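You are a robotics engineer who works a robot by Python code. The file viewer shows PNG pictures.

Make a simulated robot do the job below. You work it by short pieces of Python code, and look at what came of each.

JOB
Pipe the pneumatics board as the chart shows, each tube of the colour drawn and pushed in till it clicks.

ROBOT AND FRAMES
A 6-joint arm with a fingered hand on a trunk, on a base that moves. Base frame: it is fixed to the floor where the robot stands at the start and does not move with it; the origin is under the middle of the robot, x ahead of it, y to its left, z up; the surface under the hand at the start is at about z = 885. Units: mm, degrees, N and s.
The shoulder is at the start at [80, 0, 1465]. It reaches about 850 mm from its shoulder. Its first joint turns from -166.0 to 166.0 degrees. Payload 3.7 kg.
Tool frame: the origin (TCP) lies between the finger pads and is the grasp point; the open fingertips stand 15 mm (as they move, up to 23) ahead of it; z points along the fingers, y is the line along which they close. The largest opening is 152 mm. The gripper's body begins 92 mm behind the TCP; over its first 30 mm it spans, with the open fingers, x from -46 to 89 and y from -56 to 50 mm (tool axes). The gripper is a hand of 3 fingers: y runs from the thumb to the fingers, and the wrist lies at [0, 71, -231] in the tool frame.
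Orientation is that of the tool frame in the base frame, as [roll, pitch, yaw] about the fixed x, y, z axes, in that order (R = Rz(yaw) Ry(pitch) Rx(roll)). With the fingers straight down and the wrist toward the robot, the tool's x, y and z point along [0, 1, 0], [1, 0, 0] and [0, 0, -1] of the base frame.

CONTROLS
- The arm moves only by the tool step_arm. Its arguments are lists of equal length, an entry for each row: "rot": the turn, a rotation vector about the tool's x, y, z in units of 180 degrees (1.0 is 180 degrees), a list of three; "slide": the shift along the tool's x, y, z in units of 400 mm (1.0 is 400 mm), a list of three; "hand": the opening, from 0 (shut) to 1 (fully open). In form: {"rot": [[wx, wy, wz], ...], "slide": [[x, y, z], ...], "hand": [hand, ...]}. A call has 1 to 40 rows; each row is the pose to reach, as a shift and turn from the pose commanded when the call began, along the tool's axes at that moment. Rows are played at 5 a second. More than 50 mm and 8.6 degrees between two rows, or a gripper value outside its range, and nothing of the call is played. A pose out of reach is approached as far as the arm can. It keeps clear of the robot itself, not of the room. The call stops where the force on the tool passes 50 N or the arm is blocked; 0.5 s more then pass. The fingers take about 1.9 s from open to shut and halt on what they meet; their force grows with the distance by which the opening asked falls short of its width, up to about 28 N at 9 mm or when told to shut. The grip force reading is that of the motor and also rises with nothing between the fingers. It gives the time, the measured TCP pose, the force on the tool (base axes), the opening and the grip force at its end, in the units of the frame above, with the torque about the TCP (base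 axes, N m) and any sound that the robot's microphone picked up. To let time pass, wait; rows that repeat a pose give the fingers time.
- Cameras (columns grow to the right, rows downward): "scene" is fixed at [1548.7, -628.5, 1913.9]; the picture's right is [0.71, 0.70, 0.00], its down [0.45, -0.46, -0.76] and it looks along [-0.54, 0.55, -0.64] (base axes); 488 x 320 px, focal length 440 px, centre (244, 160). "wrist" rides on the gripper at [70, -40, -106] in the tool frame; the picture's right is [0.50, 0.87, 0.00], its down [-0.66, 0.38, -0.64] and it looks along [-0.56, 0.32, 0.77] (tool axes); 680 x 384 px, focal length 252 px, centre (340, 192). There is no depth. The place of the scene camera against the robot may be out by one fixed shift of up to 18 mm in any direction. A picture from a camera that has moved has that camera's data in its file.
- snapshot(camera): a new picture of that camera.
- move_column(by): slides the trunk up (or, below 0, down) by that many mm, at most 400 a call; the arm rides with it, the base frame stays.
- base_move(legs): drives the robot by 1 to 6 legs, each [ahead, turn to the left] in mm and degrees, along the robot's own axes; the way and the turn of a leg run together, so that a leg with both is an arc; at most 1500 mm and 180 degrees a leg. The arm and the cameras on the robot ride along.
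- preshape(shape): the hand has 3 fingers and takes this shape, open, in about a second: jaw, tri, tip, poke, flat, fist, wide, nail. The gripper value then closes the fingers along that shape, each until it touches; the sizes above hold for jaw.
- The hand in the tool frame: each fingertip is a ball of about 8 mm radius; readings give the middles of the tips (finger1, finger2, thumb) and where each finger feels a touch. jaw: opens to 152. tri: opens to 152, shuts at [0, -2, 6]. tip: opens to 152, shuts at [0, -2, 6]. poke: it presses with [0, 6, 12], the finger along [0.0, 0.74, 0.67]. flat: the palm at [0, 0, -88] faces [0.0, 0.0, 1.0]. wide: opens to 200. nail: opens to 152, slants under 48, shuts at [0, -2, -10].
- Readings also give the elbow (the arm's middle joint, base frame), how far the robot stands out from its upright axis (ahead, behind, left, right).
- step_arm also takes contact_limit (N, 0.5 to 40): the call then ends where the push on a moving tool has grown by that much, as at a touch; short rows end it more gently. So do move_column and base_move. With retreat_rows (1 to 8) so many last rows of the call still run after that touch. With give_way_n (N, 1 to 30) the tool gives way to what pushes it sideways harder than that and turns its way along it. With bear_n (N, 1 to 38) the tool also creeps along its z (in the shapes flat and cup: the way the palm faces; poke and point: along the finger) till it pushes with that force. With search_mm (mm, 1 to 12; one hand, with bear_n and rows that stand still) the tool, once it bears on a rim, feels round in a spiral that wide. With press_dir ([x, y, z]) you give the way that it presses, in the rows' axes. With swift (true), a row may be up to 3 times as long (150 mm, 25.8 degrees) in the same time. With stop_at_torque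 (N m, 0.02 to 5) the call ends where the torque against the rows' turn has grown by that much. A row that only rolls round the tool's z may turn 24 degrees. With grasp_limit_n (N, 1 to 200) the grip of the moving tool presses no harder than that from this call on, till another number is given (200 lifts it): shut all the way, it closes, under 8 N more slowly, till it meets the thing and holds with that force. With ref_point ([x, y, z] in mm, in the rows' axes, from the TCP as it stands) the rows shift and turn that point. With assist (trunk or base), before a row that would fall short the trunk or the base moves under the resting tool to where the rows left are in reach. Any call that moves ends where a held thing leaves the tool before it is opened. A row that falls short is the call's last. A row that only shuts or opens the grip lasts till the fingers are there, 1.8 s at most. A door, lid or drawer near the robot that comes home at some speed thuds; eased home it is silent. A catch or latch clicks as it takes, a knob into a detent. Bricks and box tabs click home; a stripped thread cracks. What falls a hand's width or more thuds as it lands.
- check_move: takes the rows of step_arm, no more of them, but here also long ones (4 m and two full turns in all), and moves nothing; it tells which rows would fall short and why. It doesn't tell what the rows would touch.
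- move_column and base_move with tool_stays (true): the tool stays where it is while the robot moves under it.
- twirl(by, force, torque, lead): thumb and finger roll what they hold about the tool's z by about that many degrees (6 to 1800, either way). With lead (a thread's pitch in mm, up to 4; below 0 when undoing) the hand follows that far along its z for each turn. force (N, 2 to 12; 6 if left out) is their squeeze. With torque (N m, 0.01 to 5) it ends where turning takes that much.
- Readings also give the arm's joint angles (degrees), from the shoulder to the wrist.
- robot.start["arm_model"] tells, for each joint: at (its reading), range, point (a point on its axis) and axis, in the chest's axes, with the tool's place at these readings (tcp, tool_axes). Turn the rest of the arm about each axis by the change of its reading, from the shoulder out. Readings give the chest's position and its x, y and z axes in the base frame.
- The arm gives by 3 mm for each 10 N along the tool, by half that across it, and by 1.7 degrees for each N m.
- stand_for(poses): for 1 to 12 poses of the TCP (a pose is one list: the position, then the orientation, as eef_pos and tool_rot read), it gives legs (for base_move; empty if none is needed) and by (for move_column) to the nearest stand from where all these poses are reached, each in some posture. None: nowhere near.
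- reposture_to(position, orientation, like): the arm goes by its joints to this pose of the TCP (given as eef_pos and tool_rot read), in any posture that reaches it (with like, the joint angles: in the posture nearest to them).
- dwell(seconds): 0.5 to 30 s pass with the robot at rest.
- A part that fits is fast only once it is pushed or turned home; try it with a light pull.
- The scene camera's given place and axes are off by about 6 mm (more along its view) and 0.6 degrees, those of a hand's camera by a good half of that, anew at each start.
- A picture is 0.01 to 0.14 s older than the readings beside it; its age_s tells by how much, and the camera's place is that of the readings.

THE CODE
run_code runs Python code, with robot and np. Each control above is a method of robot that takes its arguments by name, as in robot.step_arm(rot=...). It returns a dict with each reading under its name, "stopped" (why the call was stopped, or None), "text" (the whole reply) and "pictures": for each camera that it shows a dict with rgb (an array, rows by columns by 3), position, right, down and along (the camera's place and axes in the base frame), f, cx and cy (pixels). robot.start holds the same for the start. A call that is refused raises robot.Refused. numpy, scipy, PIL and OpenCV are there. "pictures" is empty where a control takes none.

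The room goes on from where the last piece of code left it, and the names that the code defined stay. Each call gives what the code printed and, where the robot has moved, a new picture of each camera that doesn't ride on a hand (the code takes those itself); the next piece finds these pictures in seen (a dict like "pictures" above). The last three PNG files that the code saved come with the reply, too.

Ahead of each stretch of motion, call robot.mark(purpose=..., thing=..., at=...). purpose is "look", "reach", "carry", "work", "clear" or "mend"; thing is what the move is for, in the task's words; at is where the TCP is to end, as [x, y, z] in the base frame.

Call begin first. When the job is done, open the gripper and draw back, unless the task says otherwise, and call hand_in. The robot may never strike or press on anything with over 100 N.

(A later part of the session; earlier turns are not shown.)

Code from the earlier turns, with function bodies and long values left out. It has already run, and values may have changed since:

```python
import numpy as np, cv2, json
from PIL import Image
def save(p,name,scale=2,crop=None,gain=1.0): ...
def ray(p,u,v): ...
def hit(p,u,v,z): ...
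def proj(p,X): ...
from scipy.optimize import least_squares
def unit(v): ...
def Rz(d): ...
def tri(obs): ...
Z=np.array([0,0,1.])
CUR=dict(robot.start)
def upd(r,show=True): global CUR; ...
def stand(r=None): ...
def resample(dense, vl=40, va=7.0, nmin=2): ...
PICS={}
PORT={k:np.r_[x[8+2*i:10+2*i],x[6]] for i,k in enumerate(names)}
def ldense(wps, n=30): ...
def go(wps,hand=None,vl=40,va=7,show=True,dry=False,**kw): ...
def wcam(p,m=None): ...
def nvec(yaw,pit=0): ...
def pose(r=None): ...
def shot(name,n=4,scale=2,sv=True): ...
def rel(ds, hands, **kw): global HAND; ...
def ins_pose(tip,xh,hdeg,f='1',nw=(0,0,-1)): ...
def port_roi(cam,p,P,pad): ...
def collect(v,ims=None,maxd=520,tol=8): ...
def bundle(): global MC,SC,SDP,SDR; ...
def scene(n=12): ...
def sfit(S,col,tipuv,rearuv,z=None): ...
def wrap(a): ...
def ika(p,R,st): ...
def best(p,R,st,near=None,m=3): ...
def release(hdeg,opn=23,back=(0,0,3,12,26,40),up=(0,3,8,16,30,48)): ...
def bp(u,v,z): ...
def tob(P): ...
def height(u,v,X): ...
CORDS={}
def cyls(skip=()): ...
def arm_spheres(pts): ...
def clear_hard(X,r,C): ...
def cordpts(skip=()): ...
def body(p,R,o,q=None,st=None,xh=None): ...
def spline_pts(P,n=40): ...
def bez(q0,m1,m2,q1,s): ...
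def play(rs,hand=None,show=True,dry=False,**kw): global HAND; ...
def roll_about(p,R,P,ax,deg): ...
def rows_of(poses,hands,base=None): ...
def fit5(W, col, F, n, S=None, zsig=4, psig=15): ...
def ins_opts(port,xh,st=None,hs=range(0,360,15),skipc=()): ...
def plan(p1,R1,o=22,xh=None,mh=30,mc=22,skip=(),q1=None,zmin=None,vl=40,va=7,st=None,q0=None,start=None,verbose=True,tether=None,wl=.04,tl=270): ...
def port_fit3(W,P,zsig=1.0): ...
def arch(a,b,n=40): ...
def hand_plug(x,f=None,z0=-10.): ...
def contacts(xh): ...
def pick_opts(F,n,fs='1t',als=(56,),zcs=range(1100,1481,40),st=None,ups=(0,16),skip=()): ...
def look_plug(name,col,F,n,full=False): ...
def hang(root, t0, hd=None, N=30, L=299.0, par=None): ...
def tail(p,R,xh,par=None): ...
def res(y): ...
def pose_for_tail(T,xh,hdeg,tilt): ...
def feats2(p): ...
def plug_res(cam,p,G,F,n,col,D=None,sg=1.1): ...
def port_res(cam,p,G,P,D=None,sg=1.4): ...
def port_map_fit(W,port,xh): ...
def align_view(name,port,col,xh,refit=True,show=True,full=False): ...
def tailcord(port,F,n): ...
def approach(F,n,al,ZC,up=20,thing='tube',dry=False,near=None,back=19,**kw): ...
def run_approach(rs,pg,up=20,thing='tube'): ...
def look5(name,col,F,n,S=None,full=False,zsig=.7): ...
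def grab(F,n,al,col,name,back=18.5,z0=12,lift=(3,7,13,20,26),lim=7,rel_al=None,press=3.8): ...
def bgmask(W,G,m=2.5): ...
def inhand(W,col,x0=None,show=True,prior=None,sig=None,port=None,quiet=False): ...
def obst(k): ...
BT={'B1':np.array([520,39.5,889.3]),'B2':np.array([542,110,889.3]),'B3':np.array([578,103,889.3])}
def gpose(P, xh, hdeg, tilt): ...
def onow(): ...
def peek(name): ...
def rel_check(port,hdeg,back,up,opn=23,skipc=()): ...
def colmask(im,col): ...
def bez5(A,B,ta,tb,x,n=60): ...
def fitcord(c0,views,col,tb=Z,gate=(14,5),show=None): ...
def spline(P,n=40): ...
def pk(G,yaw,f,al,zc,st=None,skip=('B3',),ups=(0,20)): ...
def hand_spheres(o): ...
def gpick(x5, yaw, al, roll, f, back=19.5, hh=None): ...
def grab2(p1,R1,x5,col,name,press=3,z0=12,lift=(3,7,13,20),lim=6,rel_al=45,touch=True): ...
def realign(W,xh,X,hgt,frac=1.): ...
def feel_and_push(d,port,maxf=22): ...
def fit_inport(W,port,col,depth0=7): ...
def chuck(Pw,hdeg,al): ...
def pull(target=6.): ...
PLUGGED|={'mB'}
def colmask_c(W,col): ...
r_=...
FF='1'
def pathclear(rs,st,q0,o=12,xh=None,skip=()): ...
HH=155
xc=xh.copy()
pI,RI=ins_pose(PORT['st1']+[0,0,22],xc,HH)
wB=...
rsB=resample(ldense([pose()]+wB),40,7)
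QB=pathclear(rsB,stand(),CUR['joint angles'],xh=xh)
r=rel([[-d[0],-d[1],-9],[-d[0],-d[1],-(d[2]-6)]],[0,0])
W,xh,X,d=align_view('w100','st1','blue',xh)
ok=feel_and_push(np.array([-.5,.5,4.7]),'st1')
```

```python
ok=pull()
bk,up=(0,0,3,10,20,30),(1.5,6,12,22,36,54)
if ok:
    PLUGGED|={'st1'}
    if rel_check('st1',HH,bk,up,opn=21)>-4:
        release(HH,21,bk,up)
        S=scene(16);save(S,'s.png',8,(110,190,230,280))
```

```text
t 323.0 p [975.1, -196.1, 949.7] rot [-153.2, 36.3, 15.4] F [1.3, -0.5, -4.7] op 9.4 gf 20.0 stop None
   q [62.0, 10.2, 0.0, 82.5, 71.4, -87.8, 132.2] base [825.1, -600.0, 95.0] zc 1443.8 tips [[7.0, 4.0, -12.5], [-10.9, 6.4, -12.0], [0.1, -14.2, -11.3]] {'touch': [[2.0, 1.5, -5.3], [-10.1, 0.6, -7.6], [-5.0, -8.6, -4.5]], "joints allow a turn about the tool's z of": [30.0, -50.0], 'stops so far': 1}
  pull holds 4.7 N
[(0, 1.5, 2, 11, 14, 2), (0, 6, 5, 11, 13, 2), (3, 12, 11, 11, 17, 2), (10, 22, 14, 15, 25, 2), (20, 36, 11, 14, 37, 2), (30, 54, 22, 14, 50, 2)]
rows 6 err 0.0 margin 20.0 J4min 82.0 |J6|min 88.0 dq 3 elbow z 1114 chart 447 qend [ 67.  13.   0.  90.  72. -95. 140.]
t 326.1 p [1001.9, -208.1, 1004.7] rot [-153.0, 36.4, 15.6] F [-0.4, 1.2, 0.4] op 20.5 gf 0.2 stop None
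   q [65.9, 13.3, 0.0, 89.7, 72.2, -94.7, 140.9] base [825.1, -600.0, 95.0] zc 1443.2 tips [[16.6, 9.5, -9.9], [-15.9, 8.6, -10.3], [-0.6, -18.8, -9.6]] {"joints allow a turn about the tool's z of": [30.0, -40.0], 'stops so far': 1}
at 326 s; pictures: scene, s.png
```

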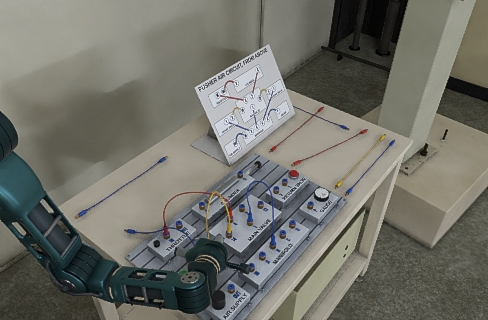

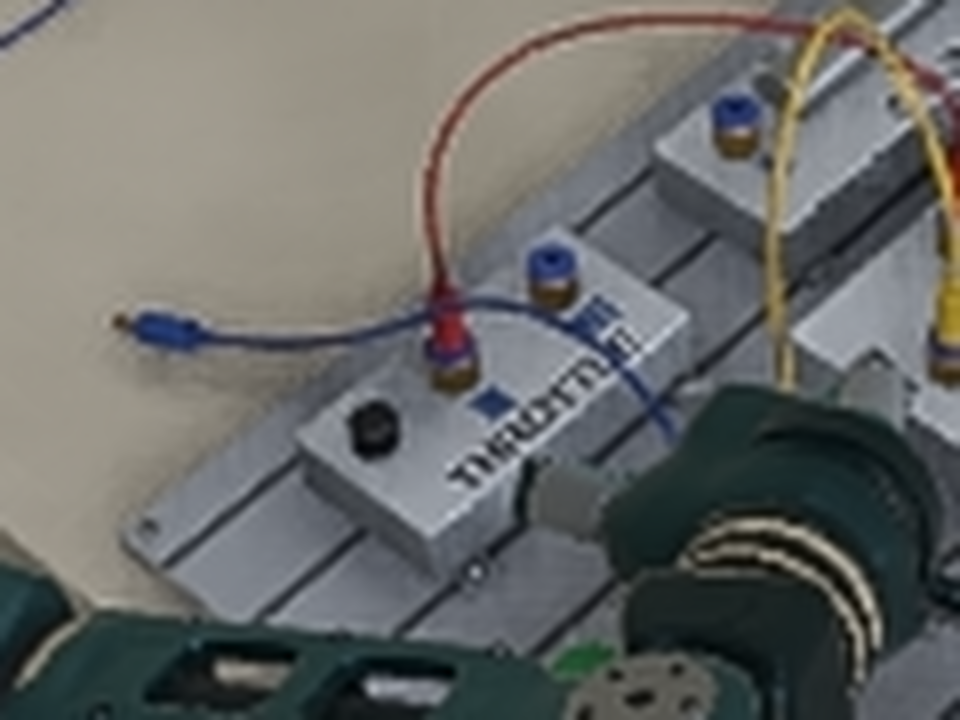

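```python
x=sfit(S,'blue',(110+114/8,190+321/8),(110+208/8,190+337/8),z=892);print(x.round(1),tob(np.r_[x[:2],0]))
T6=np.array([x[0],x[1],891.5,x[2]%360,-12]);G6=T6[:3]-nvec(T6[3])*19.5
CORDS['B2']=spline([[974,-195,974],[965,-197,996],[935,-203,1004],[885,-212,980],[835,-222,945],[780,-238,912],T6[:3]-nvec(T6[3],-12)*31])
def b2w(a,b): t=np.radians(5.7);return PORT['m1'][:2]+a*np.array([np.cos(t),np.sin(t)])+b*np.array([-np.sin(t),np.cos(t)])
def pickscore(G,yaw,f,st,al=59,zcs=range(1300,1481,20),skip=()):
    b=None
    for zc in zcs:
        r_=pk(G,yaw,f,al,zc,st,skip=skip,ups=(0,16))
        if r_ is None: continue
        sc=min(r_[0][3]-22,(r_[0][5]+113)*2)
        if b is None or sc>b[0]: b=(round(sc),zc,r_[0][[0,3,5,6]].round().astype(int).tolist(),np.round(r_[1:5]).astype(int).tolist())
    return b
for a,b,hd in ((0,-660,0),(60,-660,0),(120,-650,0),(160,-650,0),(200,-660,180),(260,-660,180),(300,-560,130)):
    st=tuple(b2w(a,b))+(hd+5.7,1400)
    print(a,b,hd,np.round(st[:2]),[(dy,pickscore(G6,T6[3]+dy,'1',st,skip=('B2',))) for dy in (0,-10)])
```

```text
[ 712.5 -248.4 -147.5] [-285.16655821 -231.32244023]
0 -660 0 [1038. -647.] [(0, None), (-10, None)]
60 -660 0 [1097. -641.] [(0, None), (-10, None)]
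120 -650 0 [1156. -625.] [(0, None), (-10, None)]
160 -650 0 [1196. -621.] [(0, None), (-10, None)]
200 -660 180 [1237. -627.] [(0, None), (-10, None)]
260 -660 180 [1296. -621.] [(0, None), (-10, None)]
300 -560 130 [1326. -517.] [(0, None), (-10, None)]
at 326 s; pictures: none, as the robot has not moved
```

```python
T6=np.array([713,-249,891.5,207,-12]);G6=T6[:3]-nvec(T6[3])*19.5
s0=stand()
print('S1',[(f,pickscore(G6,207,f,s0,skip=('B2',))) for f in '12t'])
for a,b,hd in ((-207,-700,90),(-100,-700,0),(0,-660,0),(120,-650,0),(200,-660,180),(330,-540,135),(400,-480,150),(470,-350,180),(470,-250,180)):
    st=tuple(b2w(a,b))+(hd+5.7,1400)
    print(a,b,hd,np.round(st[:2]),[(f,pickscore(G6,207,f,st,zcs=range(1200,1481,20),skip=('B2',))) for f in '12t'])
```

```text
S1 [('1', None), ('2', (64, 1400, [7, 114, -81, -168], [0, -21, 129, 5])), ('t', None)]
-207 -700 90 [ 836. -707.] [('1', None), ('2', (70, 1400, [6, 92, -77, -167], [0, -21, 132, 5])), ('t', None)]
-100 -700 0 [ 942. -696.] [('1', None), ('2', (60, 1280, [-109, 82, -83, -142], [0, -21, 116, 5])), ('t', (20, 1260, [-99, 47, -103, 91], [0, 9, 56, -15]))]
0 -660 0 [1038. -647.] [('1', None), ('2', (58, 1280, [-122, 80, -81, -130], [0, -21, 114, 5])), ('t', (35, 1240, [-111, 57, -95, 102], [0, 9, 51, -15]))]
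120 -650 0 [1156. -625.] [('1', None), ('2', (42, 1200, [-133, 64, -82, -120], [0, -21, 109, 5])), ('t', (15, 1200, [-122, 37, -82, 100], [0, 9, 49, -15]))]
200 -660 180 [1237. -627.] [('1', None), ('2', (55, 1240, [54, 77, -84, -126], [0, -21, 109, 5])), ('t', (34, 1200, [65, 56, -92, 107], [0, 9, 45, -15]))]
330 -540 135 [1354. -494.] [('1', None), ('2', (53, 1260, [-18, 75, -85, -102], [0, -21, 65, 5])), ('t', (54, 1200, [-5, 76, -75, 126], [0, 9, -5, -15]))]
400 -480 150 [1418. -428.] [('1', None), ('2', (45, 1200, [-10, 67, -89, -97], [0, -21, 33, 5])), ('t', (46, 1200, [2, 68, -67, 126], [0, 9, -26, -15]))]
470 -350 180 [1475. -291.] [('1', None), ('2', (28, 1200, [10, 50, -84, -84], [0, -21, 38, 5])), ('t', (41, 1200, [20, 63, -57, 131], [0, 9, -24, -15]))]
470 -250 180 [1465. -192.] [('1', None), ('2', (33, 1200, [0, 55, -91, -77], [0, -21, 22, 5])), ('t', (51, 1200, [10, 73, -54, 145], [0, 9, -18, -15]))]
at 326 s; pictures: none, as the robot has not moved
```

```python
for a,b,hd in ((-207,-593,89.3),(-207,-735,89.3),(-100,-700,0),(0,-660,0),(60,-650,0),(120,-640,0),(160,-640,180),(220,-640,180),(330,-540,135)):
    st=tuple(b2w(a,b))+(hd+5.7,1400)
    print(a,b,hd,np.round(st[:2]),[(yw,r_[:3]) for yw in (150,165,175,185,195,200) if (r_:=pickscore([726,-240],yw,'1',st,zcs=range(1300,1481,15),skip=('B2',)))])
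```

```text
-207 -593 89.3 [ 825. -600.] []
-207 -735 89.3 [ 839. -742.] [(150, (18, 1480, [4, 51, -104, -8])), (165, (15, 1480, [3, 37, -103, -23])), (175, (12, 1465, [2, 34, -105, -32]))]
-100 -700 0 [ 942. -696.] [(150, (22, 1405, [-107, 44, -99, 15])), (165, (13, 1375, [-107, 38, -106, 1]))]
0 -660 0 [1038. -647.] [(150, (30, 1375, [-120, 52, -98, 29])), (165, (18, 1360, [-119, 42, -104, 13])), (175, (11, 1345, [-119, 33, -106, 3]))]
60 -650 0 [1096. -631.] [(150, (28, 1330, [-126, 50, -98, 36])), (165, (17, 1315, [-125, 39, -104, 20])), (175, (4, 1300, [-124, 26, -104, 8]))]
120 -640 0 [1155. -615.] [(150, (16, 1300, [-131, 38, -92, 39]))]
160 -640 180 [1195. -611.] [(150, (30, 1390, [59, 56, -98, 30])), (165, (21, 1390, [60, 43, -101, 13])), (175, (14, 1375, [60, 36, -105, 3])), (185, (3, 1360, [60, 25, -105, -8]))]
220 -640 180 [1255. -605.] [(150, (29, 1345, [53, 51, -97, 36])), (165, (19, 1330, [55, 41, -103, 20])), (175, (9, 1315, [55, 31, -105, 9]))]
330 -540 135 [1354. -494.] [(150, (40, 1300, [-14, 63, -93, 61])), (165, (30, 1315, [-12, 52, -97, 43])), (175, (22, 1300, [-11, 47, -102, 33])), (185, (13, 1300, [-11, 35, -103, 21]))]
at 326 s; pictures: none, as the robot has not moved
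```

```python
def rod(A,B,twist_deg,N=26,L=299.,Lg=81.,beta=.7,init=None,steps=6):
    # both plugs nose down; twist of the far plug about +z relative to the twist-free arch
    ds=L/N;k=Lg**3/ds
    c=init if init is not None else None
    s=np.linalg.norm((B-A)[:2]);u=unit((B-A)*[1,1,0]);v=np.cross(Z,u)
    th=np.linspace(np.pi/2,-np.pi/2,N+2)[1:-1];T=np.outer(np.cos(th),u)+np.outer(np.sin(th),Z)
    def parts(x):
        t=x.reshape(-1,3);t=t/np.linalg.norm(t,axis=1)[:,None];tt=np.vstack([Z,t,-Z]);P=A+np.cumsum(t*ds,0)
        e=v.copy()
        for a,b in zip(tt[:-1],tt[1:]): e=e-(a+b)*(e@b)/(1+a@b)
        return t,tt,P,np.arctan2(np.cross(v,e)[2],v@e)
    def res(x,tw):
        t,tt,P,hol=parts(x);w=np.ones(N+1);w[[0,-1]]=2
        return np.r_[(np.diff(tt,axis=0)*np.sqrt(k*w)[:,None]).ravel(),np.sqrt(2*ds*(P[:,2]-t[:,2]*ds/2-700)),np.sqrt(beta*Lg**3/L)*(tw-hol),(P[-1]-B)*30,(np.linalg.norm(x.reshape(-1,3),axis=1)-1)*30]
    x=T.ravel()
    for tw in np.linspace(0,np.radians(twist_deg),steps+1)[1:]: x=least_squares(res,x,args=(tw,),max_nfev=40).x
    return np.vstack([A,parts(x)[2]])
top=lambda k:PORT[k]+Z*31
import time
t0=time.time()
for tw in (140,-140):
    print('L7',tw,rod(top('m1'),top('mB'),tw,N=16,steps=2)[::2].round().astype(int).tolist())
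print('fit',CORDS['B3'][::5].round().astype(int).tolist())
for tw in (60,-300):
    print('L6',tw,rod(top('st1'),top('mA'),tw,N=16,steps=3)[::2].round().astype(int).tolist())
print(time.time()-t0)
```

```text
L7 140 [[972, 10, 974], [970, 8, 1011], [972, 5, 1048], [990, 3, 1080], [1024, 2, 1094], [1058, 2, 1080], [1076, 0, 1048], [1079, -4, 1011], [1076, -6, 973]]
L7 -140 [[972, 10, 974], [971, 13, 1011], [974, 15, 1048], [992, 12, 1080], [1024, 2, 1094], [1057, -8, 1080], [1075, -11, 1048], [1078, -9, 1011], [1076, -6, 973]]
fit [[972, 10, 974], [958, 16, 992], [941, 31, 1019], [941, 45, 1046], [963, 51, 1064], [1000, 45, 1070], [1040, 26, 1058], [1069, 3, 1023]]
L6 60 [[974, -195, 974], [977, -191, 1011], [988, -177, 1043], [1006, -154, 1066], [1028, -125, 1074], [1050, -96, 1066], [1067, -72, 1043], [1078, -58, 1010], [1081, -55, 973]]
L6 -300 [[974, -195, 974], [977, -191, 1011], [987, -176, 1043], [1005, -153, 1066], [1028, -125, 1074], [1051, -97, 1066], [1069, -73, 1043], [1079, -59, 1010], [1081, -55, 973]]
1.581665277481079
at 326 s; pictures: none, as the robot has not moved
```

```python
def insrange(port,f,hd,st,als=(35,52),us=(-13,25)):
    global FF
    f0=FF;FF=f;o=[]
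    for zc in range(1140,1481,20):
        Q=[best(*ins_pose(PORT[port]+[0,0,u],np.array([0,-3,20,al,0.]),hd),st[:3]+(zc,)) for u in us for al in als]
        if all(q is not None and q[5]<0 for q in Q): o.append((zc,int(Q[0][6])))
    FF=f0;return o[:1]+o[-1:]
for a,b in ((-30,-670),(30,-670),(90,-670)):
    st=tuple(b2w(a,b))+(5.7,1400);print(a,b,np.round(st[:2]))
    for al in (59,65):
      for yw in (207,200):
        r_=pickscore(G6,yw,'t',st,al=al,zcs=range(1160,1481,20),skip=('B2',));print('  pick t',al,yw,r_,r_ and pk(G6,yw,'t',al,r_[1],st,skip=('B2',))[5])
    print('  mA t',[(hd,insrange('mA','t',hd,st,(42,52))) for hd in (135,150,165,180)])
    print('  mIN 1',[(hd,insrange('mIN','1',hd,st)) for hd in (135,150,165,180)])
    print('  aOUT',[(f,hd,insrange('aOUT',f,hd,st,(25,35))) for f in '1t' for hd in (120,150,180)])
```

```text
-30 -670 [1009. -659.]
  pick t 59 207 (32, 1260, [-107, 54, -97, 97], [0, 9, 57, -15]) 28
  pick t 59 200 (41, 1260, [-107, 63, -92, 104], [0, 9, 56, -9]) 28
  pick t 65 207 (32, 1260, [-109, 58, -97, 101], [1, 24, 61, -1]) 28
  pick t 65 200 (41, 1260, [-109, 66, -93, 107], [1, 23, 68, 4]) 28
  mA t [(135, [(1360, -51), (1460, -52)]), (150, [(1320, -68), (1400, -68)]), (165, [(1260, -83), (1320, -84)]), (180, [])]
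  mIN 1 [(135, [(1140, -153), (1300, -161)]), (150, [(1140, -164), (1480, 146)]), (165, [(1320, 161), (1440, 138)]), (180, [(1200, 163), (1360, 138)])]
  aOUT [('1', 120, [(1200, -150), (1480, -141)]), ('1', 150, [(1160, -164), (1480, 162)]), ('1', 180, [(1260, 163), (1480, 129)]), ('t', 120, []), ('t', 150, [(1480, -67), (1480, -67)]), ('t', 180, [(1420, -99), (1480, -96)])]
30 -670 [1069. -653.]
  pick t 59 207 (36, 1160, [-113, 58, -95, 111], [0, 9, 39, -15]) 28
  pick t 59 200 (45, 1160, [-114, 67, -91, 118], [0, 9, 32, -9]) 28
  pick t 65 207 (35, 1180, [-115, 57, -95, 111], [1, 24, 55, -1]) 28
  pick t 65 200 (43, 1180, [-115, 66, -91, 118], [1, 23, 54, 4]) 28
  mA t [(135, [(1360, -45), (1480, -46)]), (150, [(1340, -61), (1440, -62)]), (165, [(1300, -77), (1360, -78)]), (180, [(1220, -92), (1240, -93)])]
  mIN 1 [(135, [(1140, -149), (1480, -165)]), (150, [(1140, -159), (1480, 157)]), (165, [(1360, 162), (1460, 141)]), (180, [(1240, 164), (1400, 137)])]
  aOUT [('1', 120, [(1200, -146), (1440, -130)]), ('1', 150, [(1180, -162), (1280, -168)]), ('1', 180, [(1300, 163), (1480, 136)]), ('t', 120, []), ('t', 150, []), ('t', 180, [(1440, -91), (1480, -89)])]
90 -670 [1128. -648.]
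  pick t 59 207 (20, 1160, [-119, 42, -87, 105], [0, 9, 45, -15]) 28
  pick t 59 200 (33, 1160, [-119, 55, -83, 114], [0, 9, 41, -9]) 28
  pick t 65 207 (21, 1160, [-121, 43, -88, 108], [1, 24, 63, -1]) 28
  pick t 65 200 (32, 1160, [-121, 54, -85, 116], [1, 23, 59, 4]) 28
  mA t [(135, [(1360, -38), (1480, -39)]), (150, [(1340, -55), (1440, -56)]), (165, [(1300, -71), (1400, -72)]), (180, [(1240, -87), (1300, -87)])]
  mIN 1 [(135, [(1140, -145), (1440, -144)]), (150, [(1140, -155), (1280, -163)]), (165, [(1140, -166), (1480, 142)]), (180, [(1300, 161), (1420, 140)])]
  aOUT [('1', 120, [(1200, -142), (1480, -113)]), ('1', 150, [(1180, -158), (1360, -165)]), ('1', 180, [(1360, 162), (1480, 143)]), ('t', 120, []), ('t', 150, []), ('t', 180, [(1460, -83), (1480, -82)])]
at 326 s; pictures: none, as the robot has not moved
```

```python
cands=[]
for k,p in PICS.items():
    if 'tp' not in p: continue
    c=wcam(p);ok=0
    for P in ([1216,-1060,0],[1216,-1060,750],[1700,-1060,0]):
        dep=(np.array(P)-c['position'])@c['along'];u=proj(c,P)
        ok+=dep>0 and 10<u[0]<670 and 10<u[1]<374
    if ok>=2: cands.append((k,ok,p['tp'].round().tolist()))
print(cands)
```

```text
[('w1', np.int64(3), [683.0, 325.0, 1290.0]), ('w2', np.int64(3), [738.0, 196.0, 1265.0]), ('w3', np.int64(3), [1231.0, -458.0, 1264.0]), ('w0', np.int64(3), [427.0, 424.0, 1131.0]), ('w17', np.int64(2), [698.0, 55.0, 944.0]), ('w51', np.int64(3), [921.0, -23.0, 985.0]), ('w52', np.int64(3), [925.0, -23.0, 968.0]), ('w53', np.int64(3), [926.0, -24.0, 963.0]), ('w54', np.int64(3), [926.0, -24.0, 963.0]), ('w55', np.int64(3), [925.0, -23.0, 949.0]), ('w56', np.int64(3), [858.0, -11.0, 996.0]), ('w60', np.int64(3), [827.0, 47.0, 1174.0]), ('w61', np.int64(3), [835.0, 28.0, 1054.0]), ('w80', np.int64(3),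 [985.0, 84.0, 1061.0]), ('w98', np.int64(2), [699.0, -53.0, 1113.0])]
at 326 s; pictures: none, as the robot has not moved
```

```python
def draw_lane(k,scale=2,crop=None):
    p=PICS[k];c=wcam(p);im=cv2.resize(np.clip((p['f32']/255)**.75*255,0,255).astype(np.uint8),None,fx=scale,fy=scale,interpolation=cv2.INTER_CUBIC)
    for b,col in ((-974,(0,255,0)),(-1074,(255,0,0)),(-1174,(0,0,255))):
        for a in range(-400,1001,100):
            P=np.r_[b2w(a,b),0];dep=(P-c['position'])@c['along']
            if dep>50: u=proj(c,P)*scale;cv2.circle(im,(int(u[0]),int(u[1])),3 if a else 6,col,-1)
    return im
Image.fromarray(draw_lane('w3')).save('a.png');Image.fromarray(draw_lane('w60')).save('b.png');Image.fromarray(draw_lane('w80')).save('c.png')
```

```text
at 326 s; pictures: a.png, b.png, c.png
```

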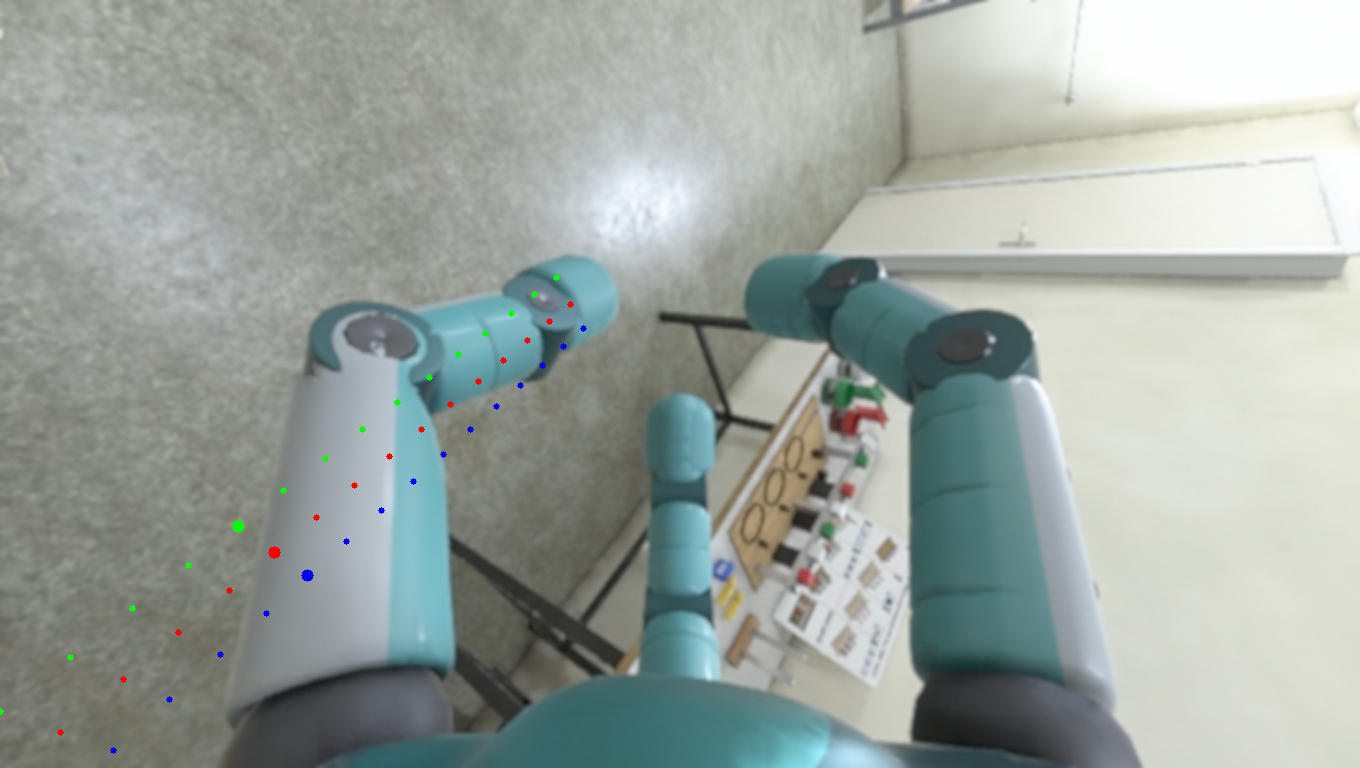

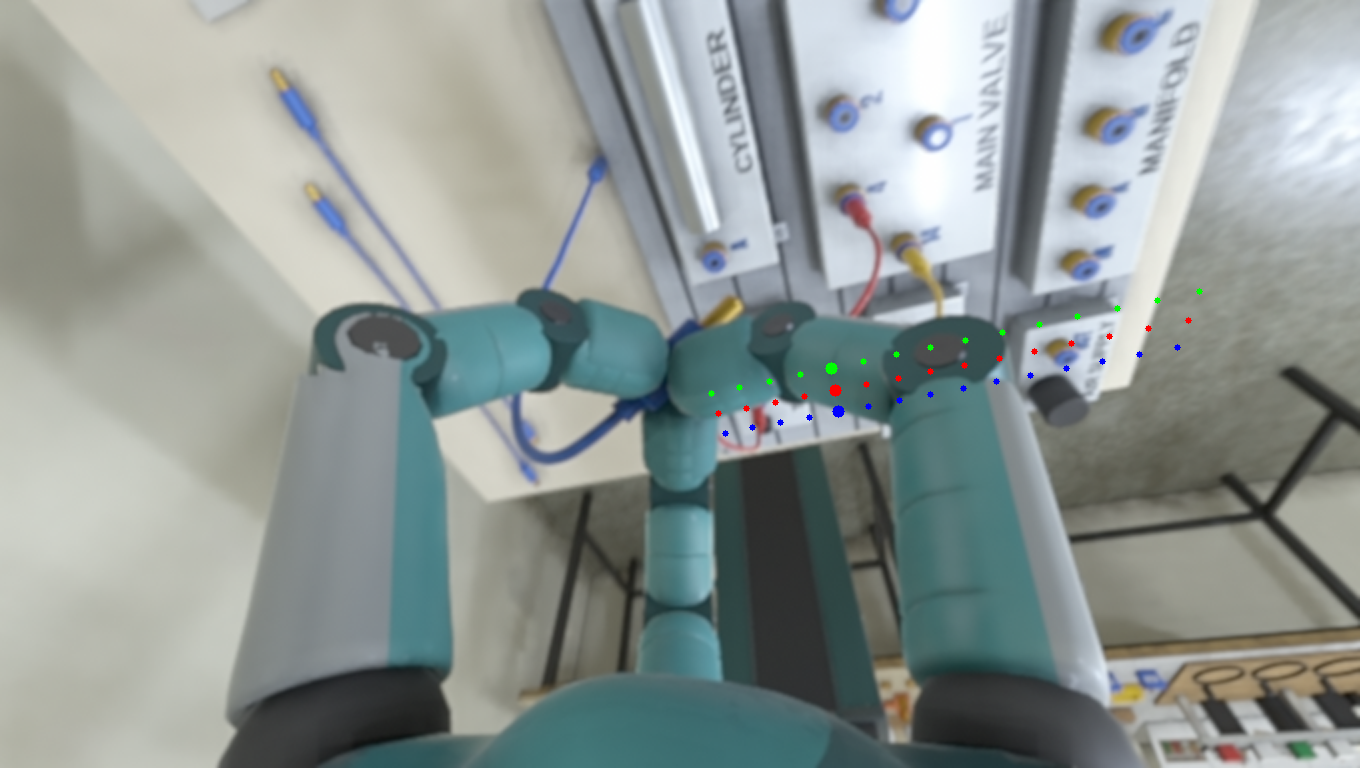

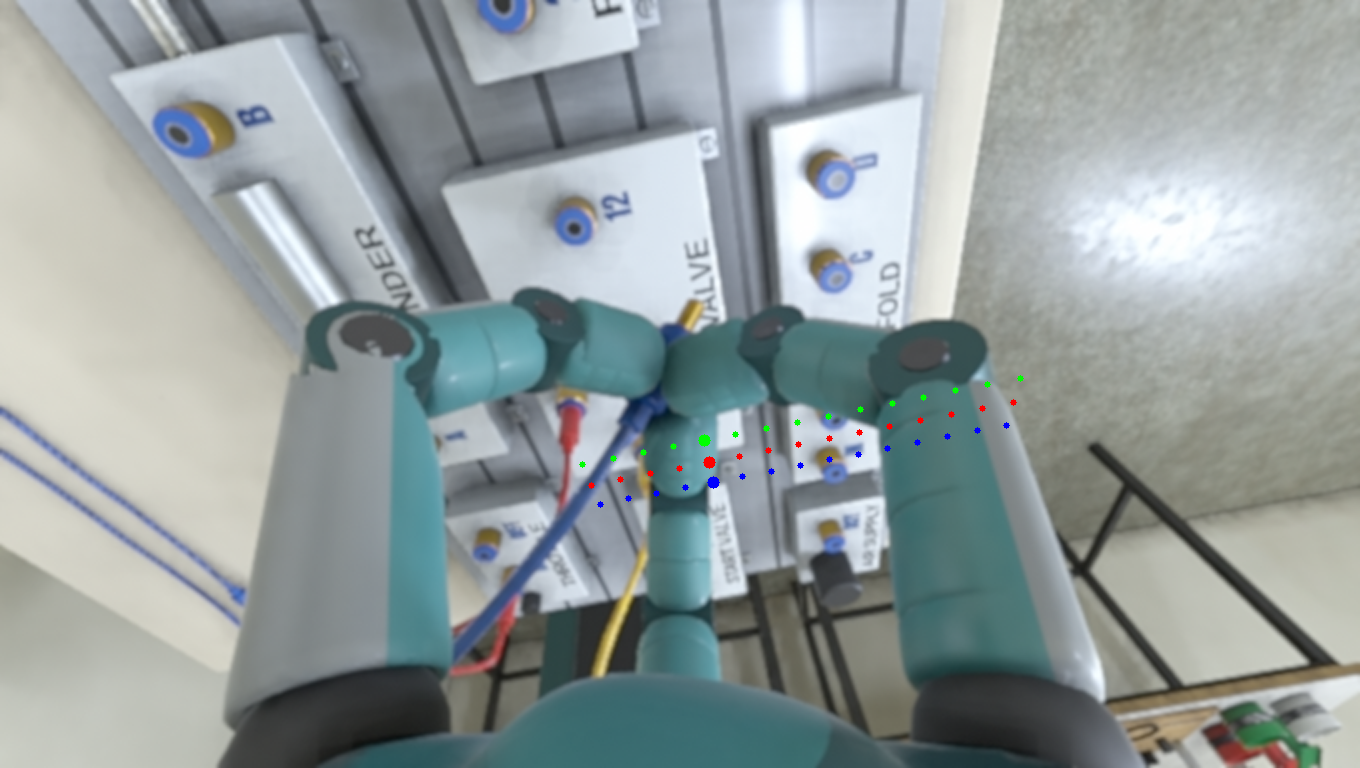

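```python
c3,c60,c80=[wcam(PICS[k]) for k in ('w3','w60','w80')]
X,e=tri([(c3,661/2,316/2),(c60,1288/2,371/2),(c80,1092/2,447/2)]);print('foot',X.round(),e,tob(X).round())
for c,uv in ((c3,(661,316)),(c60,(1288,371)),(c80,(1092,447)),(c3,(450,540))): P=hit(c,uv[0]/2,uv[1]/2,0);print(P.round(),tob(P).round())
# front edge of the desk's top: two image lines -> planes -> 3D line
def plane(c,u1,u2):
    o,d1=ray(c,u1[0]/2,u1[1]/2);_,d2=ray(c,u2[0]/2,u2[1]/2);n=unit(np.cross(d1,d2));return n,n@o
Pl=[plane(c3,(617,668),(830,350)),plane(c60,(875,660),(1360,628)),plane(c80,(1105,705),(1360,660))]
for x in (800,1200,1600,2000):
    A=np.array([n[1:] for n,d in Pl]);b=np.array([d-n[0]*x for n,d in Pl]);yz=np.linalg.lstsq(A,b,rcond=None)[0];print(x,yz.round(),tob(np.r_[x,yz]).round())
```

```text
foot [ 2435. -1208.    10.] [array([-0.8,  0.7]), array([1. , 0.2]), array([ 0.8, -0.2])] [ 1333. -1357.]
[ 2456. -1214.     0.] [ 1354. -1365.]
[ 2441. -1216.     0.] [ 1339. -1366.]
[ 2443. -1222.     0.] [ 1340. -1372.]
[ 1372. -1352.     0.] [  261. -1395.]
800 [-1299.   769.] [ -303. -1286.]
1200 [-1278.   764.] [   97. -1304.]
1600 [-1257.   760.] [  498. -1323.]
2000 [-1236.   755.] [  898. -1342.]
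at 326 s; pictures: none, as the robot has not moved
```

```python
FF='1';S=scene(16)
u=proj(S,BT['B1']);print(u);save(S,'s.png',16,(150,148,180,168))
F=BT['B1'].copy();n=nvec(95.5)
x=sfit(S,'blue',proj(S,F+n*12),proj(S,F-n*31));print(x)
F=np.r_[x[:2],889.3]
rs,pg=approach(F,n,59,1350,up=20,dry=True,back=19.5,mc=30)
Q=pathclear(rs,stand(),CUR['joint angles'],22)
```

```text
[164.78775423 158.39462266]
[518.23486011  40.46877913  96.72663315]
cost 20.6 q1 [-21.  43.   0.  54.  29. -79.  70.] rows 21
 p [[1002, -204, 1004], [1019, -117, 1054], [989, -42, 1087], [930, 14, 1099], [854, 49, 1091], [771, 63, 1068], [687, 60, 1039], [604, 48, 1013], [519, 32, 1003]]
 hard [23, 80, 107, 117, 123, 124, 137, 121, 110, 81, 85, 113] cord [35, 46, 36, 31, 34, 50, 86, 104, 129, 162, 187, 207] tether 0
rows 21 err 0.0 margin 20.0 J4min 54.0 |J6|min 79.0 dq 5 elbow z 1123 chart 81 qend [-21.  43.   0.  54.  29. -79.  70.]
 hard [33, 60, 84, 98, 112, 115, 121, 124, 122, 126, 136, 128, 120, 121, 95, 82, 83, 86, 102, 113, 113]
 cord [42, 52, 47, 39, 36, 33, 27, 32, 41, 59, 84, 93, 106, 122, 139, 158, 177, 187, 197, 204, 207]
 J4 54.0 90.0 J6 -95.0 -79.0 J7 70.0 140.0 err 0.0 rows 21
at 326 s; pictures: s.png
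```

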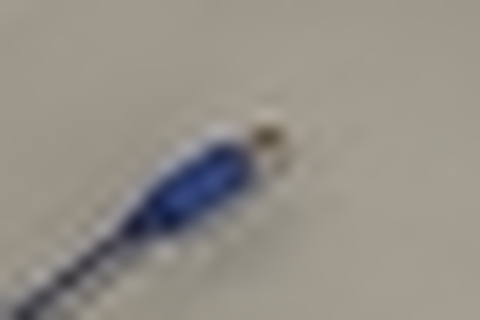

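```python
run_approach(rs,pg,20,'blue tube end')
W,F,n=look_plug('w102','blue',F,n,full=True)
```

```text
rows 21 err 0.0 margin 20.0 J4min 54.0 |J6|min 79.0 dq 5 elbow z 1123 chart 81 qend [-21.  43.   0.  54.  29. -79.  70.]
t 330.9 p [517.7, 32.5, 1005.4] rot [163.5, -26.4, 129.3] F [-0.4, -0.2, 0.8] op 21.4 gf 0.2 stop None
   q [-20.9, 44.5, 0.0, 52.2, 29.5, -78.0, 69.6] base [825.1, -600.0, 95.0] zc 1443.2 tips [[15.7, 9.6, -10.5], [-17.2, 10.6, -10.5], [-0.6, -18.8, -9.6]] {"joints allow a turn about the tool's z of": [80.0, -40.0], 'stops so far': 1}
t 332.6 p [518.0, 31.3, 911.9] rot [163.4, -26.4, 129.2] F [0.3, 0.0, 0.1] op 21.4 gf 0.1 stop None
   q [-20.9, 44.4, 0.0, 52.0, 29.5, -77.8, 69.5] base [825.1, -600.0, 95.0] zc 1351.3 tips [[15.7, 9.6, -10.5], [-17.2, 10.6, -10.5], [-0.6, -18.8, -9.6]] {'stops so far': 1}
 plug [520.9  39.6  95.3]
tips (along,left,up) [[2.9, 3.3, 39.2], [-21.1, -14.0, 24.8], [-21.0, 19.8, 23.9]]
at 333 s; pictures: scene, a.png
```

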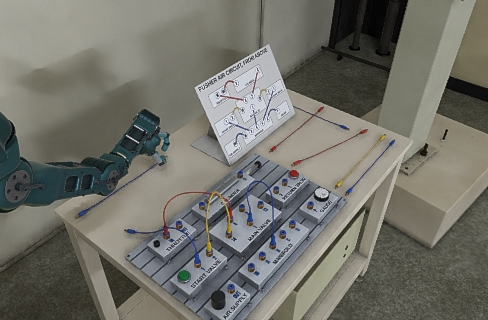

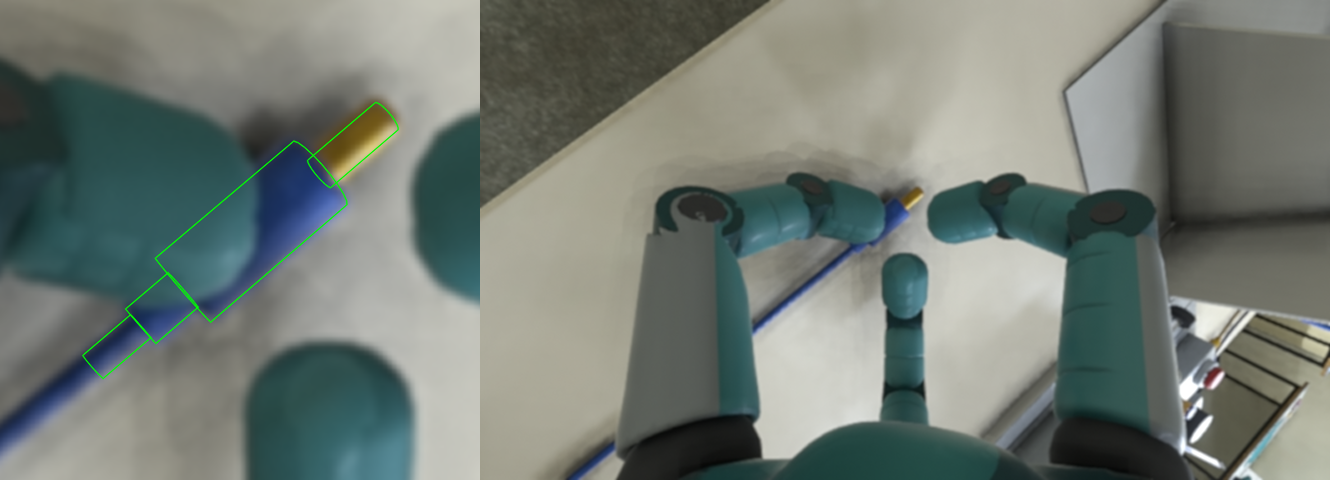

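```python
xh=grab(F,n,59,'blue','w103',back=19.5,press=4.5,lim=6,rel_al=52,lift=(3,7,13,20))
```

```text
rows 8 err 0.0 margin 38.0 J4min 49.0 |J6|min 74.0 dq 1 elbow z 1125 chart 155 qend [-21.  43.   0.  49.  30. -74.  67.]
tips (along,left,up) [[1.6, -1.3, 20.2], [-21.8, -17.1, 4.9], [-21.9, 16.2, 5.2]]
touch [None, [-34.8, -37.0, -4.7], None]
  stopped in row 7:  [1.0, -0.2, 0.4]
t 336.1 p [523.4, 32.0, 889.7] rot [163.1, -26.3, 129.3] F [2.5, -1.1, 7.2] op 12.8 gf 5.7 stop None
   q [-20.6, 44.6, 0.0, 47.0, 29.9, -73.9, 66.8] base [825.1, -600.0, 95.0] zc 1351.5 tips [[9.4, 4.7, -12.6], [-12.1, 6.5, -9.3], [0.1, -14.0, -9.6]] {'mean force': [1.85, -1.37, 8.04], 'touch': [[3.8, 1.7, -6.0], [-34.6, 16.0, -8.7], [-4.8, -9.0, -5.8]], "joints allow a turn about the tool's z of": [80.0, -30.0], 'stops so far': 1}
tips (along,left,up) [[-5.7, -2.1, 15.9], [-19.2, -14.4, 4.0], [-19.1, 9.4, 4.4]]
touch [[-7.8, -2.3, 7.0], [-31.6, -33.9, -4.0], [-18.7, 2.6, 0.3]]
t 337.4 p [521.5, 32.4, 905.1] rot [163.4, -26.5, 129.3] F [0.4, 0.3, -0.7] op 12.8 gf 4.1 stop None
   q [-20.5, 43.7, 0.0, 52.2, 29.7, -77.4, 68.8] base [825.1, -600.0, 95.0] zc 1352.0 tips [[11.1, 6.3, -10.4], [-11.6, 6.7, -10.9], [-0.5, -15.0, -10.9]] {'touch': [[6.5, 1.6, -2.9], [-9.0, -0.6, -6.0], [-3.6, -9.1, -5.7]], "joints allow a turn about the tool's z of": [80.0, -40.0], 'stops so far': 1}
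in hand [-0.9 -2.1 19.6 49.2 -0.2] tip [14.   6.9 12.2]
 tips(along,lat,up) [[-4.9, 0.9, 15.3], [-20.0, 12.5, 3.0], [-20.9, -11.8, 2.2]] touch [[-4.8, -0.9, 5.5], [-17.9, 4.9, -1.7], [-17.3, -5.2, -1.6]]
at 337 s; pictures: scene, a.png
```

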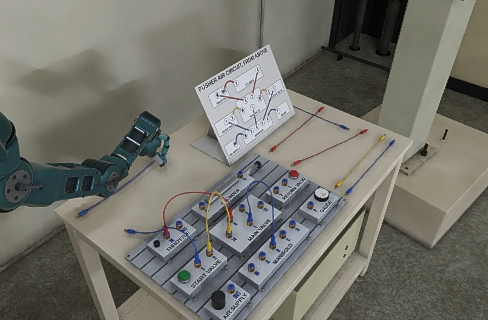

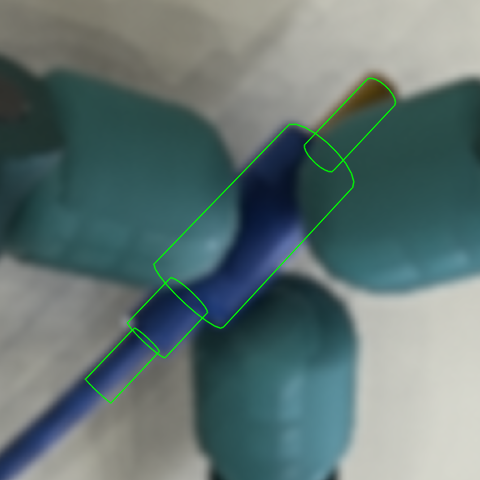

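```python
def base_clear(st0,legs,n=12):
    x,y,hd=st0[:3];out=[];m=1e9
    for d,t in legs:
        for i in range(n):
            hd+=t/n/2;x+=d/n*np.cos(np.radians(hd));y+=d/n*np.sin(np.radians(hd));hd+=t/n/2
            s=np.linspace(-1,1,15);E=np.r_[np.c_[s*268,np.full(15,304)],np.c_[s*268,np.full(15,-304)],np.c_[np.full(15,268),s*304],np.c_[np.full(15,-268),s*304]]
            Pw=E@Rz(hd)[:2,:2].T+[x,y];B=tob(np.c_[Pw,np.zeros(len(Pw))])
            dd=np.maximum([-537,-320]-B,B-[200,755]);dist=(np.linalg.norm(np.maximum(dd,0),axis=1)+np.minimum(dd.max(1),0)).min();m=min(m,dist)
        out.append((round(x),round(y),round(hd,1),tob(np.array([x,y,0])).round().tolist(),round(m)));m=1e9
    print(out);return (x,y,hd)
legs=[[-160,0],[0,-72],[130,0],[110,-13]]
S3=base_clear(stand(),legs)
xc=xh.copy();xc[3]=45;xc[4]=0;xc[0]=0
def relpose(st,ah,lf,z,yawrel,pit):
    P=np.r_[np.array(st[:2])+Rz(st[2])[:2,:2]@[ah,lf],z];return gpose(P,xc,st[2]+yawrel+180,-90-pit)
p0,R0=pose();s0=stand();stA=s0[:3]+(s0[3]+60,)
for yr,pit,lf,ah in ((45,0,350,170),(45,10,360,170),(30,10,360,200),(60,0,370,170)):
    wA=[gpose([505,-110,1075],xc,280,-98),gpose([490,-290,1110],xc,180+(95+95+yr)/2,-100),relpose(s0,ah,lf,1110,yr,pit)]
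    rsA=resample(ldense([(p0+[0,0,60],R0)]+wA),40,7);print(yr,pit,lf,ah);QA=pathclear(rsA,stA,CUR['joint angles'],xh=xh);print(QA[-1].round())
st=S3+(1400,)
print([(al,pickscore(G6,207,'t',st,al=al,zcs=range(1160,1481,20),skip=('B2',))) for al in (59,63)])
print('  mA t',[(hd,insrange('mA','t',hd,st,(42,52))) for hd in (135,150,165,180)])
print('  mIN 1',[(hd,insrange('mIN','1',hd,st)) for hd in (150,165,180)])
```

```text
[(839, -759, 95.0, [-210.0, -752.0], 14), (839, -759, 23.0, [-210.0, -752.0], 27), (959, -709, 23.0, [-86.0, -714.0], 24), (1064, -677, 10.0, [22.0, -693.0], 24)]
45 0 350 170
 hard [89, 114, 138, 157, 169, 170, 173, 177, 183, 189, 194, 196, 199, 201, 204, 205]
 cord [176, 176, 183, 194, 202, 209, 216, 224, 233, 242, 248, 251, 255, 259, 263, 265]
 J4 64.0 147.0 J6 -115.0 -81.0 J7 72.0 95.0 err 16.1 rows 16
[ -80.    6.    0.  147.   18. -115.   95.]
45 10 360 170
 hard [89, 115, 138, 158, 169, 170, 173, 177, 183, 190, 196, 201, 204, 206, 207, 208]
 cord [176, 176, 183, 194, 202, 209, 217, 225, 233, 242, 250, 256, 260, 262, 264, 265]
 J4 64.0 147.0 J6 -103.0 -81.0 J7 72.0 89.0 err 15.7 rows 16
[ -86.   -1.    0.  147.    8. -102.   89.]
30 10 360 200
 hard [89, 116, 139, 159, 169, 170, 174, 179, 185, 192, 198, 203, 206, 209, 210]
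 cord [176, 176, 183, 195, 202, 211, 219, 228, 237, 247, 254, 259, 264, 268, 269]
 J4 64.0 145.0 J6 -101.0 -81.0 J7 72.0 99.0 err 0.0 rows 15
[ -89.    2.    0.  144.   -5. -101.   99.]
60 0 370 170
 hard [88, 114, 138, 158, 169, 170, 172, 176, 182, 188, 191, 193, 193, 195, 197, 197]
 cord [176, 176, 183, 194, 202, 209, 216, 223, 231, 240, 244, 246, 248, 251, 255, 256]
 J4 64.0 147.0 J6 -115.0 -81.0 J7 72.0 84.0 err 27.8 rows 16
[ -71.    8.    0.  145.   34. -115.   84.]
[(59, (29, 1160, [-108, 51, -95, 107], [0, 9, 47, -15])), (63, (30, 1160, [-109, 52, -96, 109], [1, 19, 54, -6]))]
  mA t [(135, [(1340, -45), (1440, -46)]), (150, [(1300, -62), (1400, -63)]), (165, [(1240, -78), (1320, -78)]), (180, [])]
  mIN 1 [(150, [(1140, -161), (1480, 153)]), (165, [(1340, 163), (1440, 142)]), (180, [(1220, 163), (1360, 142)])]
at 337 s; pictures: none, as the robot has not moved
```

```python
stA=s0[:3]+(s0[3]+85,);st3=S3+(stA[3],)
for yr,pit,lf,ah,z in ((35,8,370,190,1075),(30,10,375,200,1080)):
    wA=[gpose([505,-110,1075],xc,280,-98),gpose([485,-290,1090],xc,180+(95+95+yr)/2,-100),relpose(s0,ah,lf,z,yr,pit)]
    rsA=resample(ldense([(p0+[0,0,85],R0)]+wA),40,7);print(yr,pit,lf,ah);QA=pathclear(rsA,stA,CUR['joint angles'],xh=xh);print(QA[-1].round())
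    pc,Rc=relpose(st3,ah,lf,z,yr,pit);tl=tail(pc,Rc,xc)[-1];print('at S3',pc.round(),tob(pc).round(),'tail',tl.round(),tob(tl).round())
HH=158;pI,RI=ins_pose(PORT['mIN']+[0,0,22],xc,HH)
wB=[gpose([1150,-230,1070],xc,222,-75),gpose([1110,-150,1035],xc,190,-38),(pI,RI)]
rsB=resample(ldense([(pc,Rc)]+wB),40,7);QB=pathclear(rsB,st3,QA[-1],xh=xh)
```

```text
35 8 370 190
 hard [113, 136, 155, 170, 178, 183, 187, 189, 191, 192, 191, 189, 190, 192, 194]
 cord [193, 192, 199, 212, 225, 233, 243, 254, 263, 270, 273, 275, 275, 276, 276]
 J4 64.0 139.0 J6 -90.0 -81.0 J7 72.0 96.0 err 0.0 rows 15
[-87.  -4.   0. 136.   1. -88.  96.]
at S3 [1187. -280. 1075.] [ 184. -310.] tail [1131. -336.  747.] [ 122. -360.]
30 10 375 200
 hard [113, 136, 155, 169, 177, 182, 186, 189, 191, 192, 191, 190, 191, 194, 195]
 cord [194, 192, 198, 211, 224, 233, 243, 253, 262, 269, 273, 275, 276, 277, 277]
 J4 64.0 138.0 J6 -89.0 -81.0 J7 72.0 100.0 err 0.0 rows 15
[-89.  -3.   0. 134.  -5. -86. 100.]
at S3 [1196. -273. 1080.] [ 193. -304.] tail [1136. -323.  750.] [ 129. -348.]
 hard [110, 106, 105, 104, 104, 99, 96, 93, 91, 89, 88, 85, 77, 67, 57, 47, 38, 30, 24, 21]
 cord [175, 163, 153, 146, 136, 125, 117, 112, 110, 111, 114, 110, 101, 93, 86, 80, 74, 69, 66, 65]
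 J4 67.0 133.0 J6 -105.0 -48.0 J7 101.0 153.0 err 0.0 rows 20
at 337 s; pictures: none, as the robot has not moved
```

```python
yr,pit,lf,ah,z=35,8,370,190,1075
wA=[gpose([505,-110,1075],xc,280,-98),gpose([485,-290,1090],xc,180+(95+95+yr)/2,-100),relpose(s0,ah,lf,z,yr,pit)]
robot.mark(purpose='carry',thing='blue tube end to manifold port IN',at=(pI-[0,0,34]).tolist())
upd(robot.move_column(by=85),False)
r=go(wA,grasp_limit_n=13);assert not r['stopped']
W=shot('w104',8,sv=False);xh=inhand(W,'blue',xh);contacts(xh)
S=scene();save(S,'s.png',4,(0,120,200,320))
```

```text
rows 15 err 0.0 margin 8.0 J4min 64.0 |J6|min 81.0 dq 17 elbow z 1093 chart 134 qend [-87.  -4.   0. 136.   1. -88.  96.]
t 342.4 p [442.6, -443.0, 1075.1] rot [146.0, -43.7, 174.2] F [-0.3, -0.1, 0.3] op 10.7 gf 9.0 stop None
   q [-86.5, -4.7, 0.0, 136.8, 0.9, -88.2, 95.3] base [825.1, -600.0, 95.0] zc 1436.4 tips [[10.3, 6.0, -11.7], [-11.9, 6.9, -9.4], [-0.4, -14.0, -9.3]] {'touch': [[5.7, 1.4, -3.0], [-9.2, -0.3, -4.6], [-4.1, -9.5, -4.8]], "joints allow a turn about the tool's z of": [60.0, -30.0], 'stops so far': 1}
in hand [-0.9 -1.9 20.8 43.2 -2.3] tip [13.3  5.1 15.2]
 tips(along,lat,up) [[-9.1, 1.4, 16.9], [-20.7, 12.9, 1.6], [-20.0, -11.0, 1.2]] touch [[-7.0, -0.2, 6.3], [-17.8, 5.4, -2.6], [-17.6, -5.1, -2.6]]
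at 342 s; pictures: scene, a.png, s.png
```

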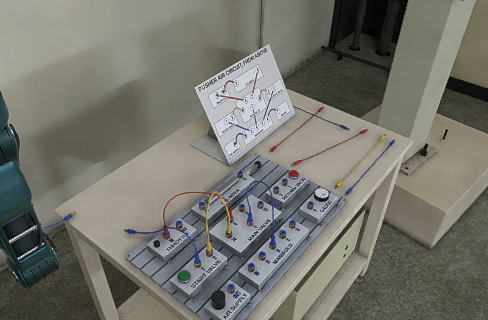

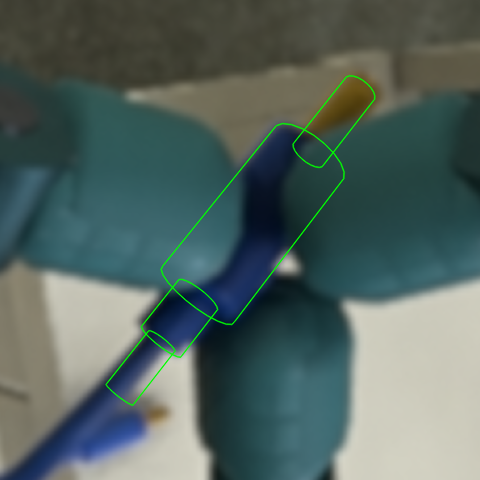

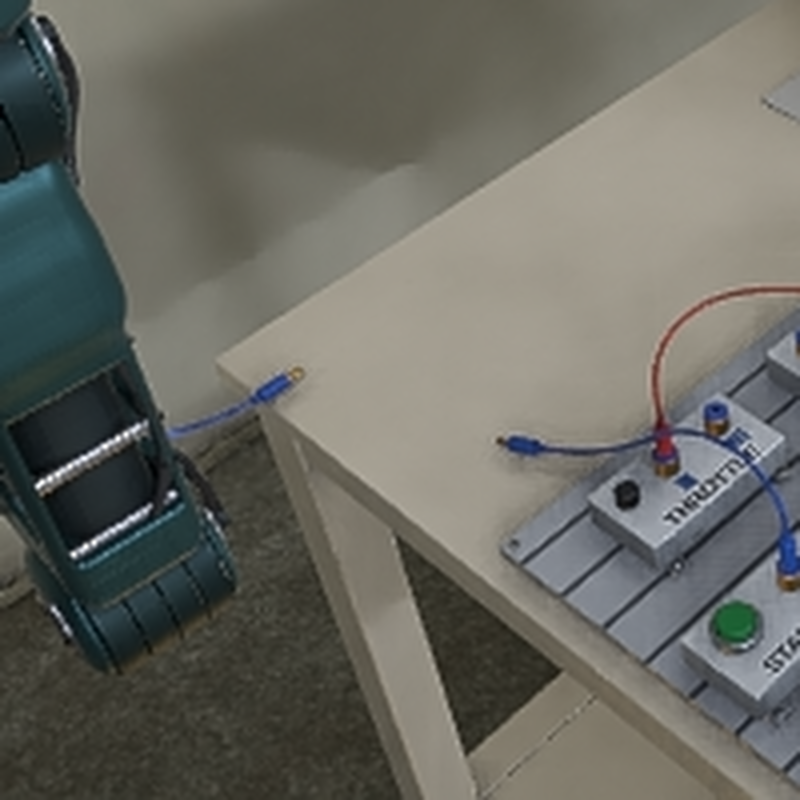

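```python
r=upd(robot.base_move(legs=[[-165,0],[0,-72]]))
base_clear(stand(),[[135,0],[110,-13]])
S=scene();save(S,'s.png',4,(0,120,260,320))
```

```text
t 347.6 p [865.8, -353.0, 1076.1] rot [146.2, -43.7, 102.9] F [-0.7, -0.2, 0.0] op 10.9 gf 9.1 stop None
   q [-86.5, -4.5, 0.0, 136.9, 1.1, -88.4, 95.3] base [839.0, -768.1, 23.9] zc 1436.9 tips [[9.8, 5.3, -10.5], [-11.9, 6.9, -9.4], [-0.4, -14.0, -9.3]] {'touch': [[6.1, 1.8, -2.9], [-8.9, 0.0, -4.3], [-4.1, -8.7, -6.4]], 'stops so far': 1}
[(962, -713, 23.9, [-83.0, -719.0], 26), (1067, -681, 10.9, [25.0, -697.0], 27)]
at 349 s; pictures: scene, s.png
```

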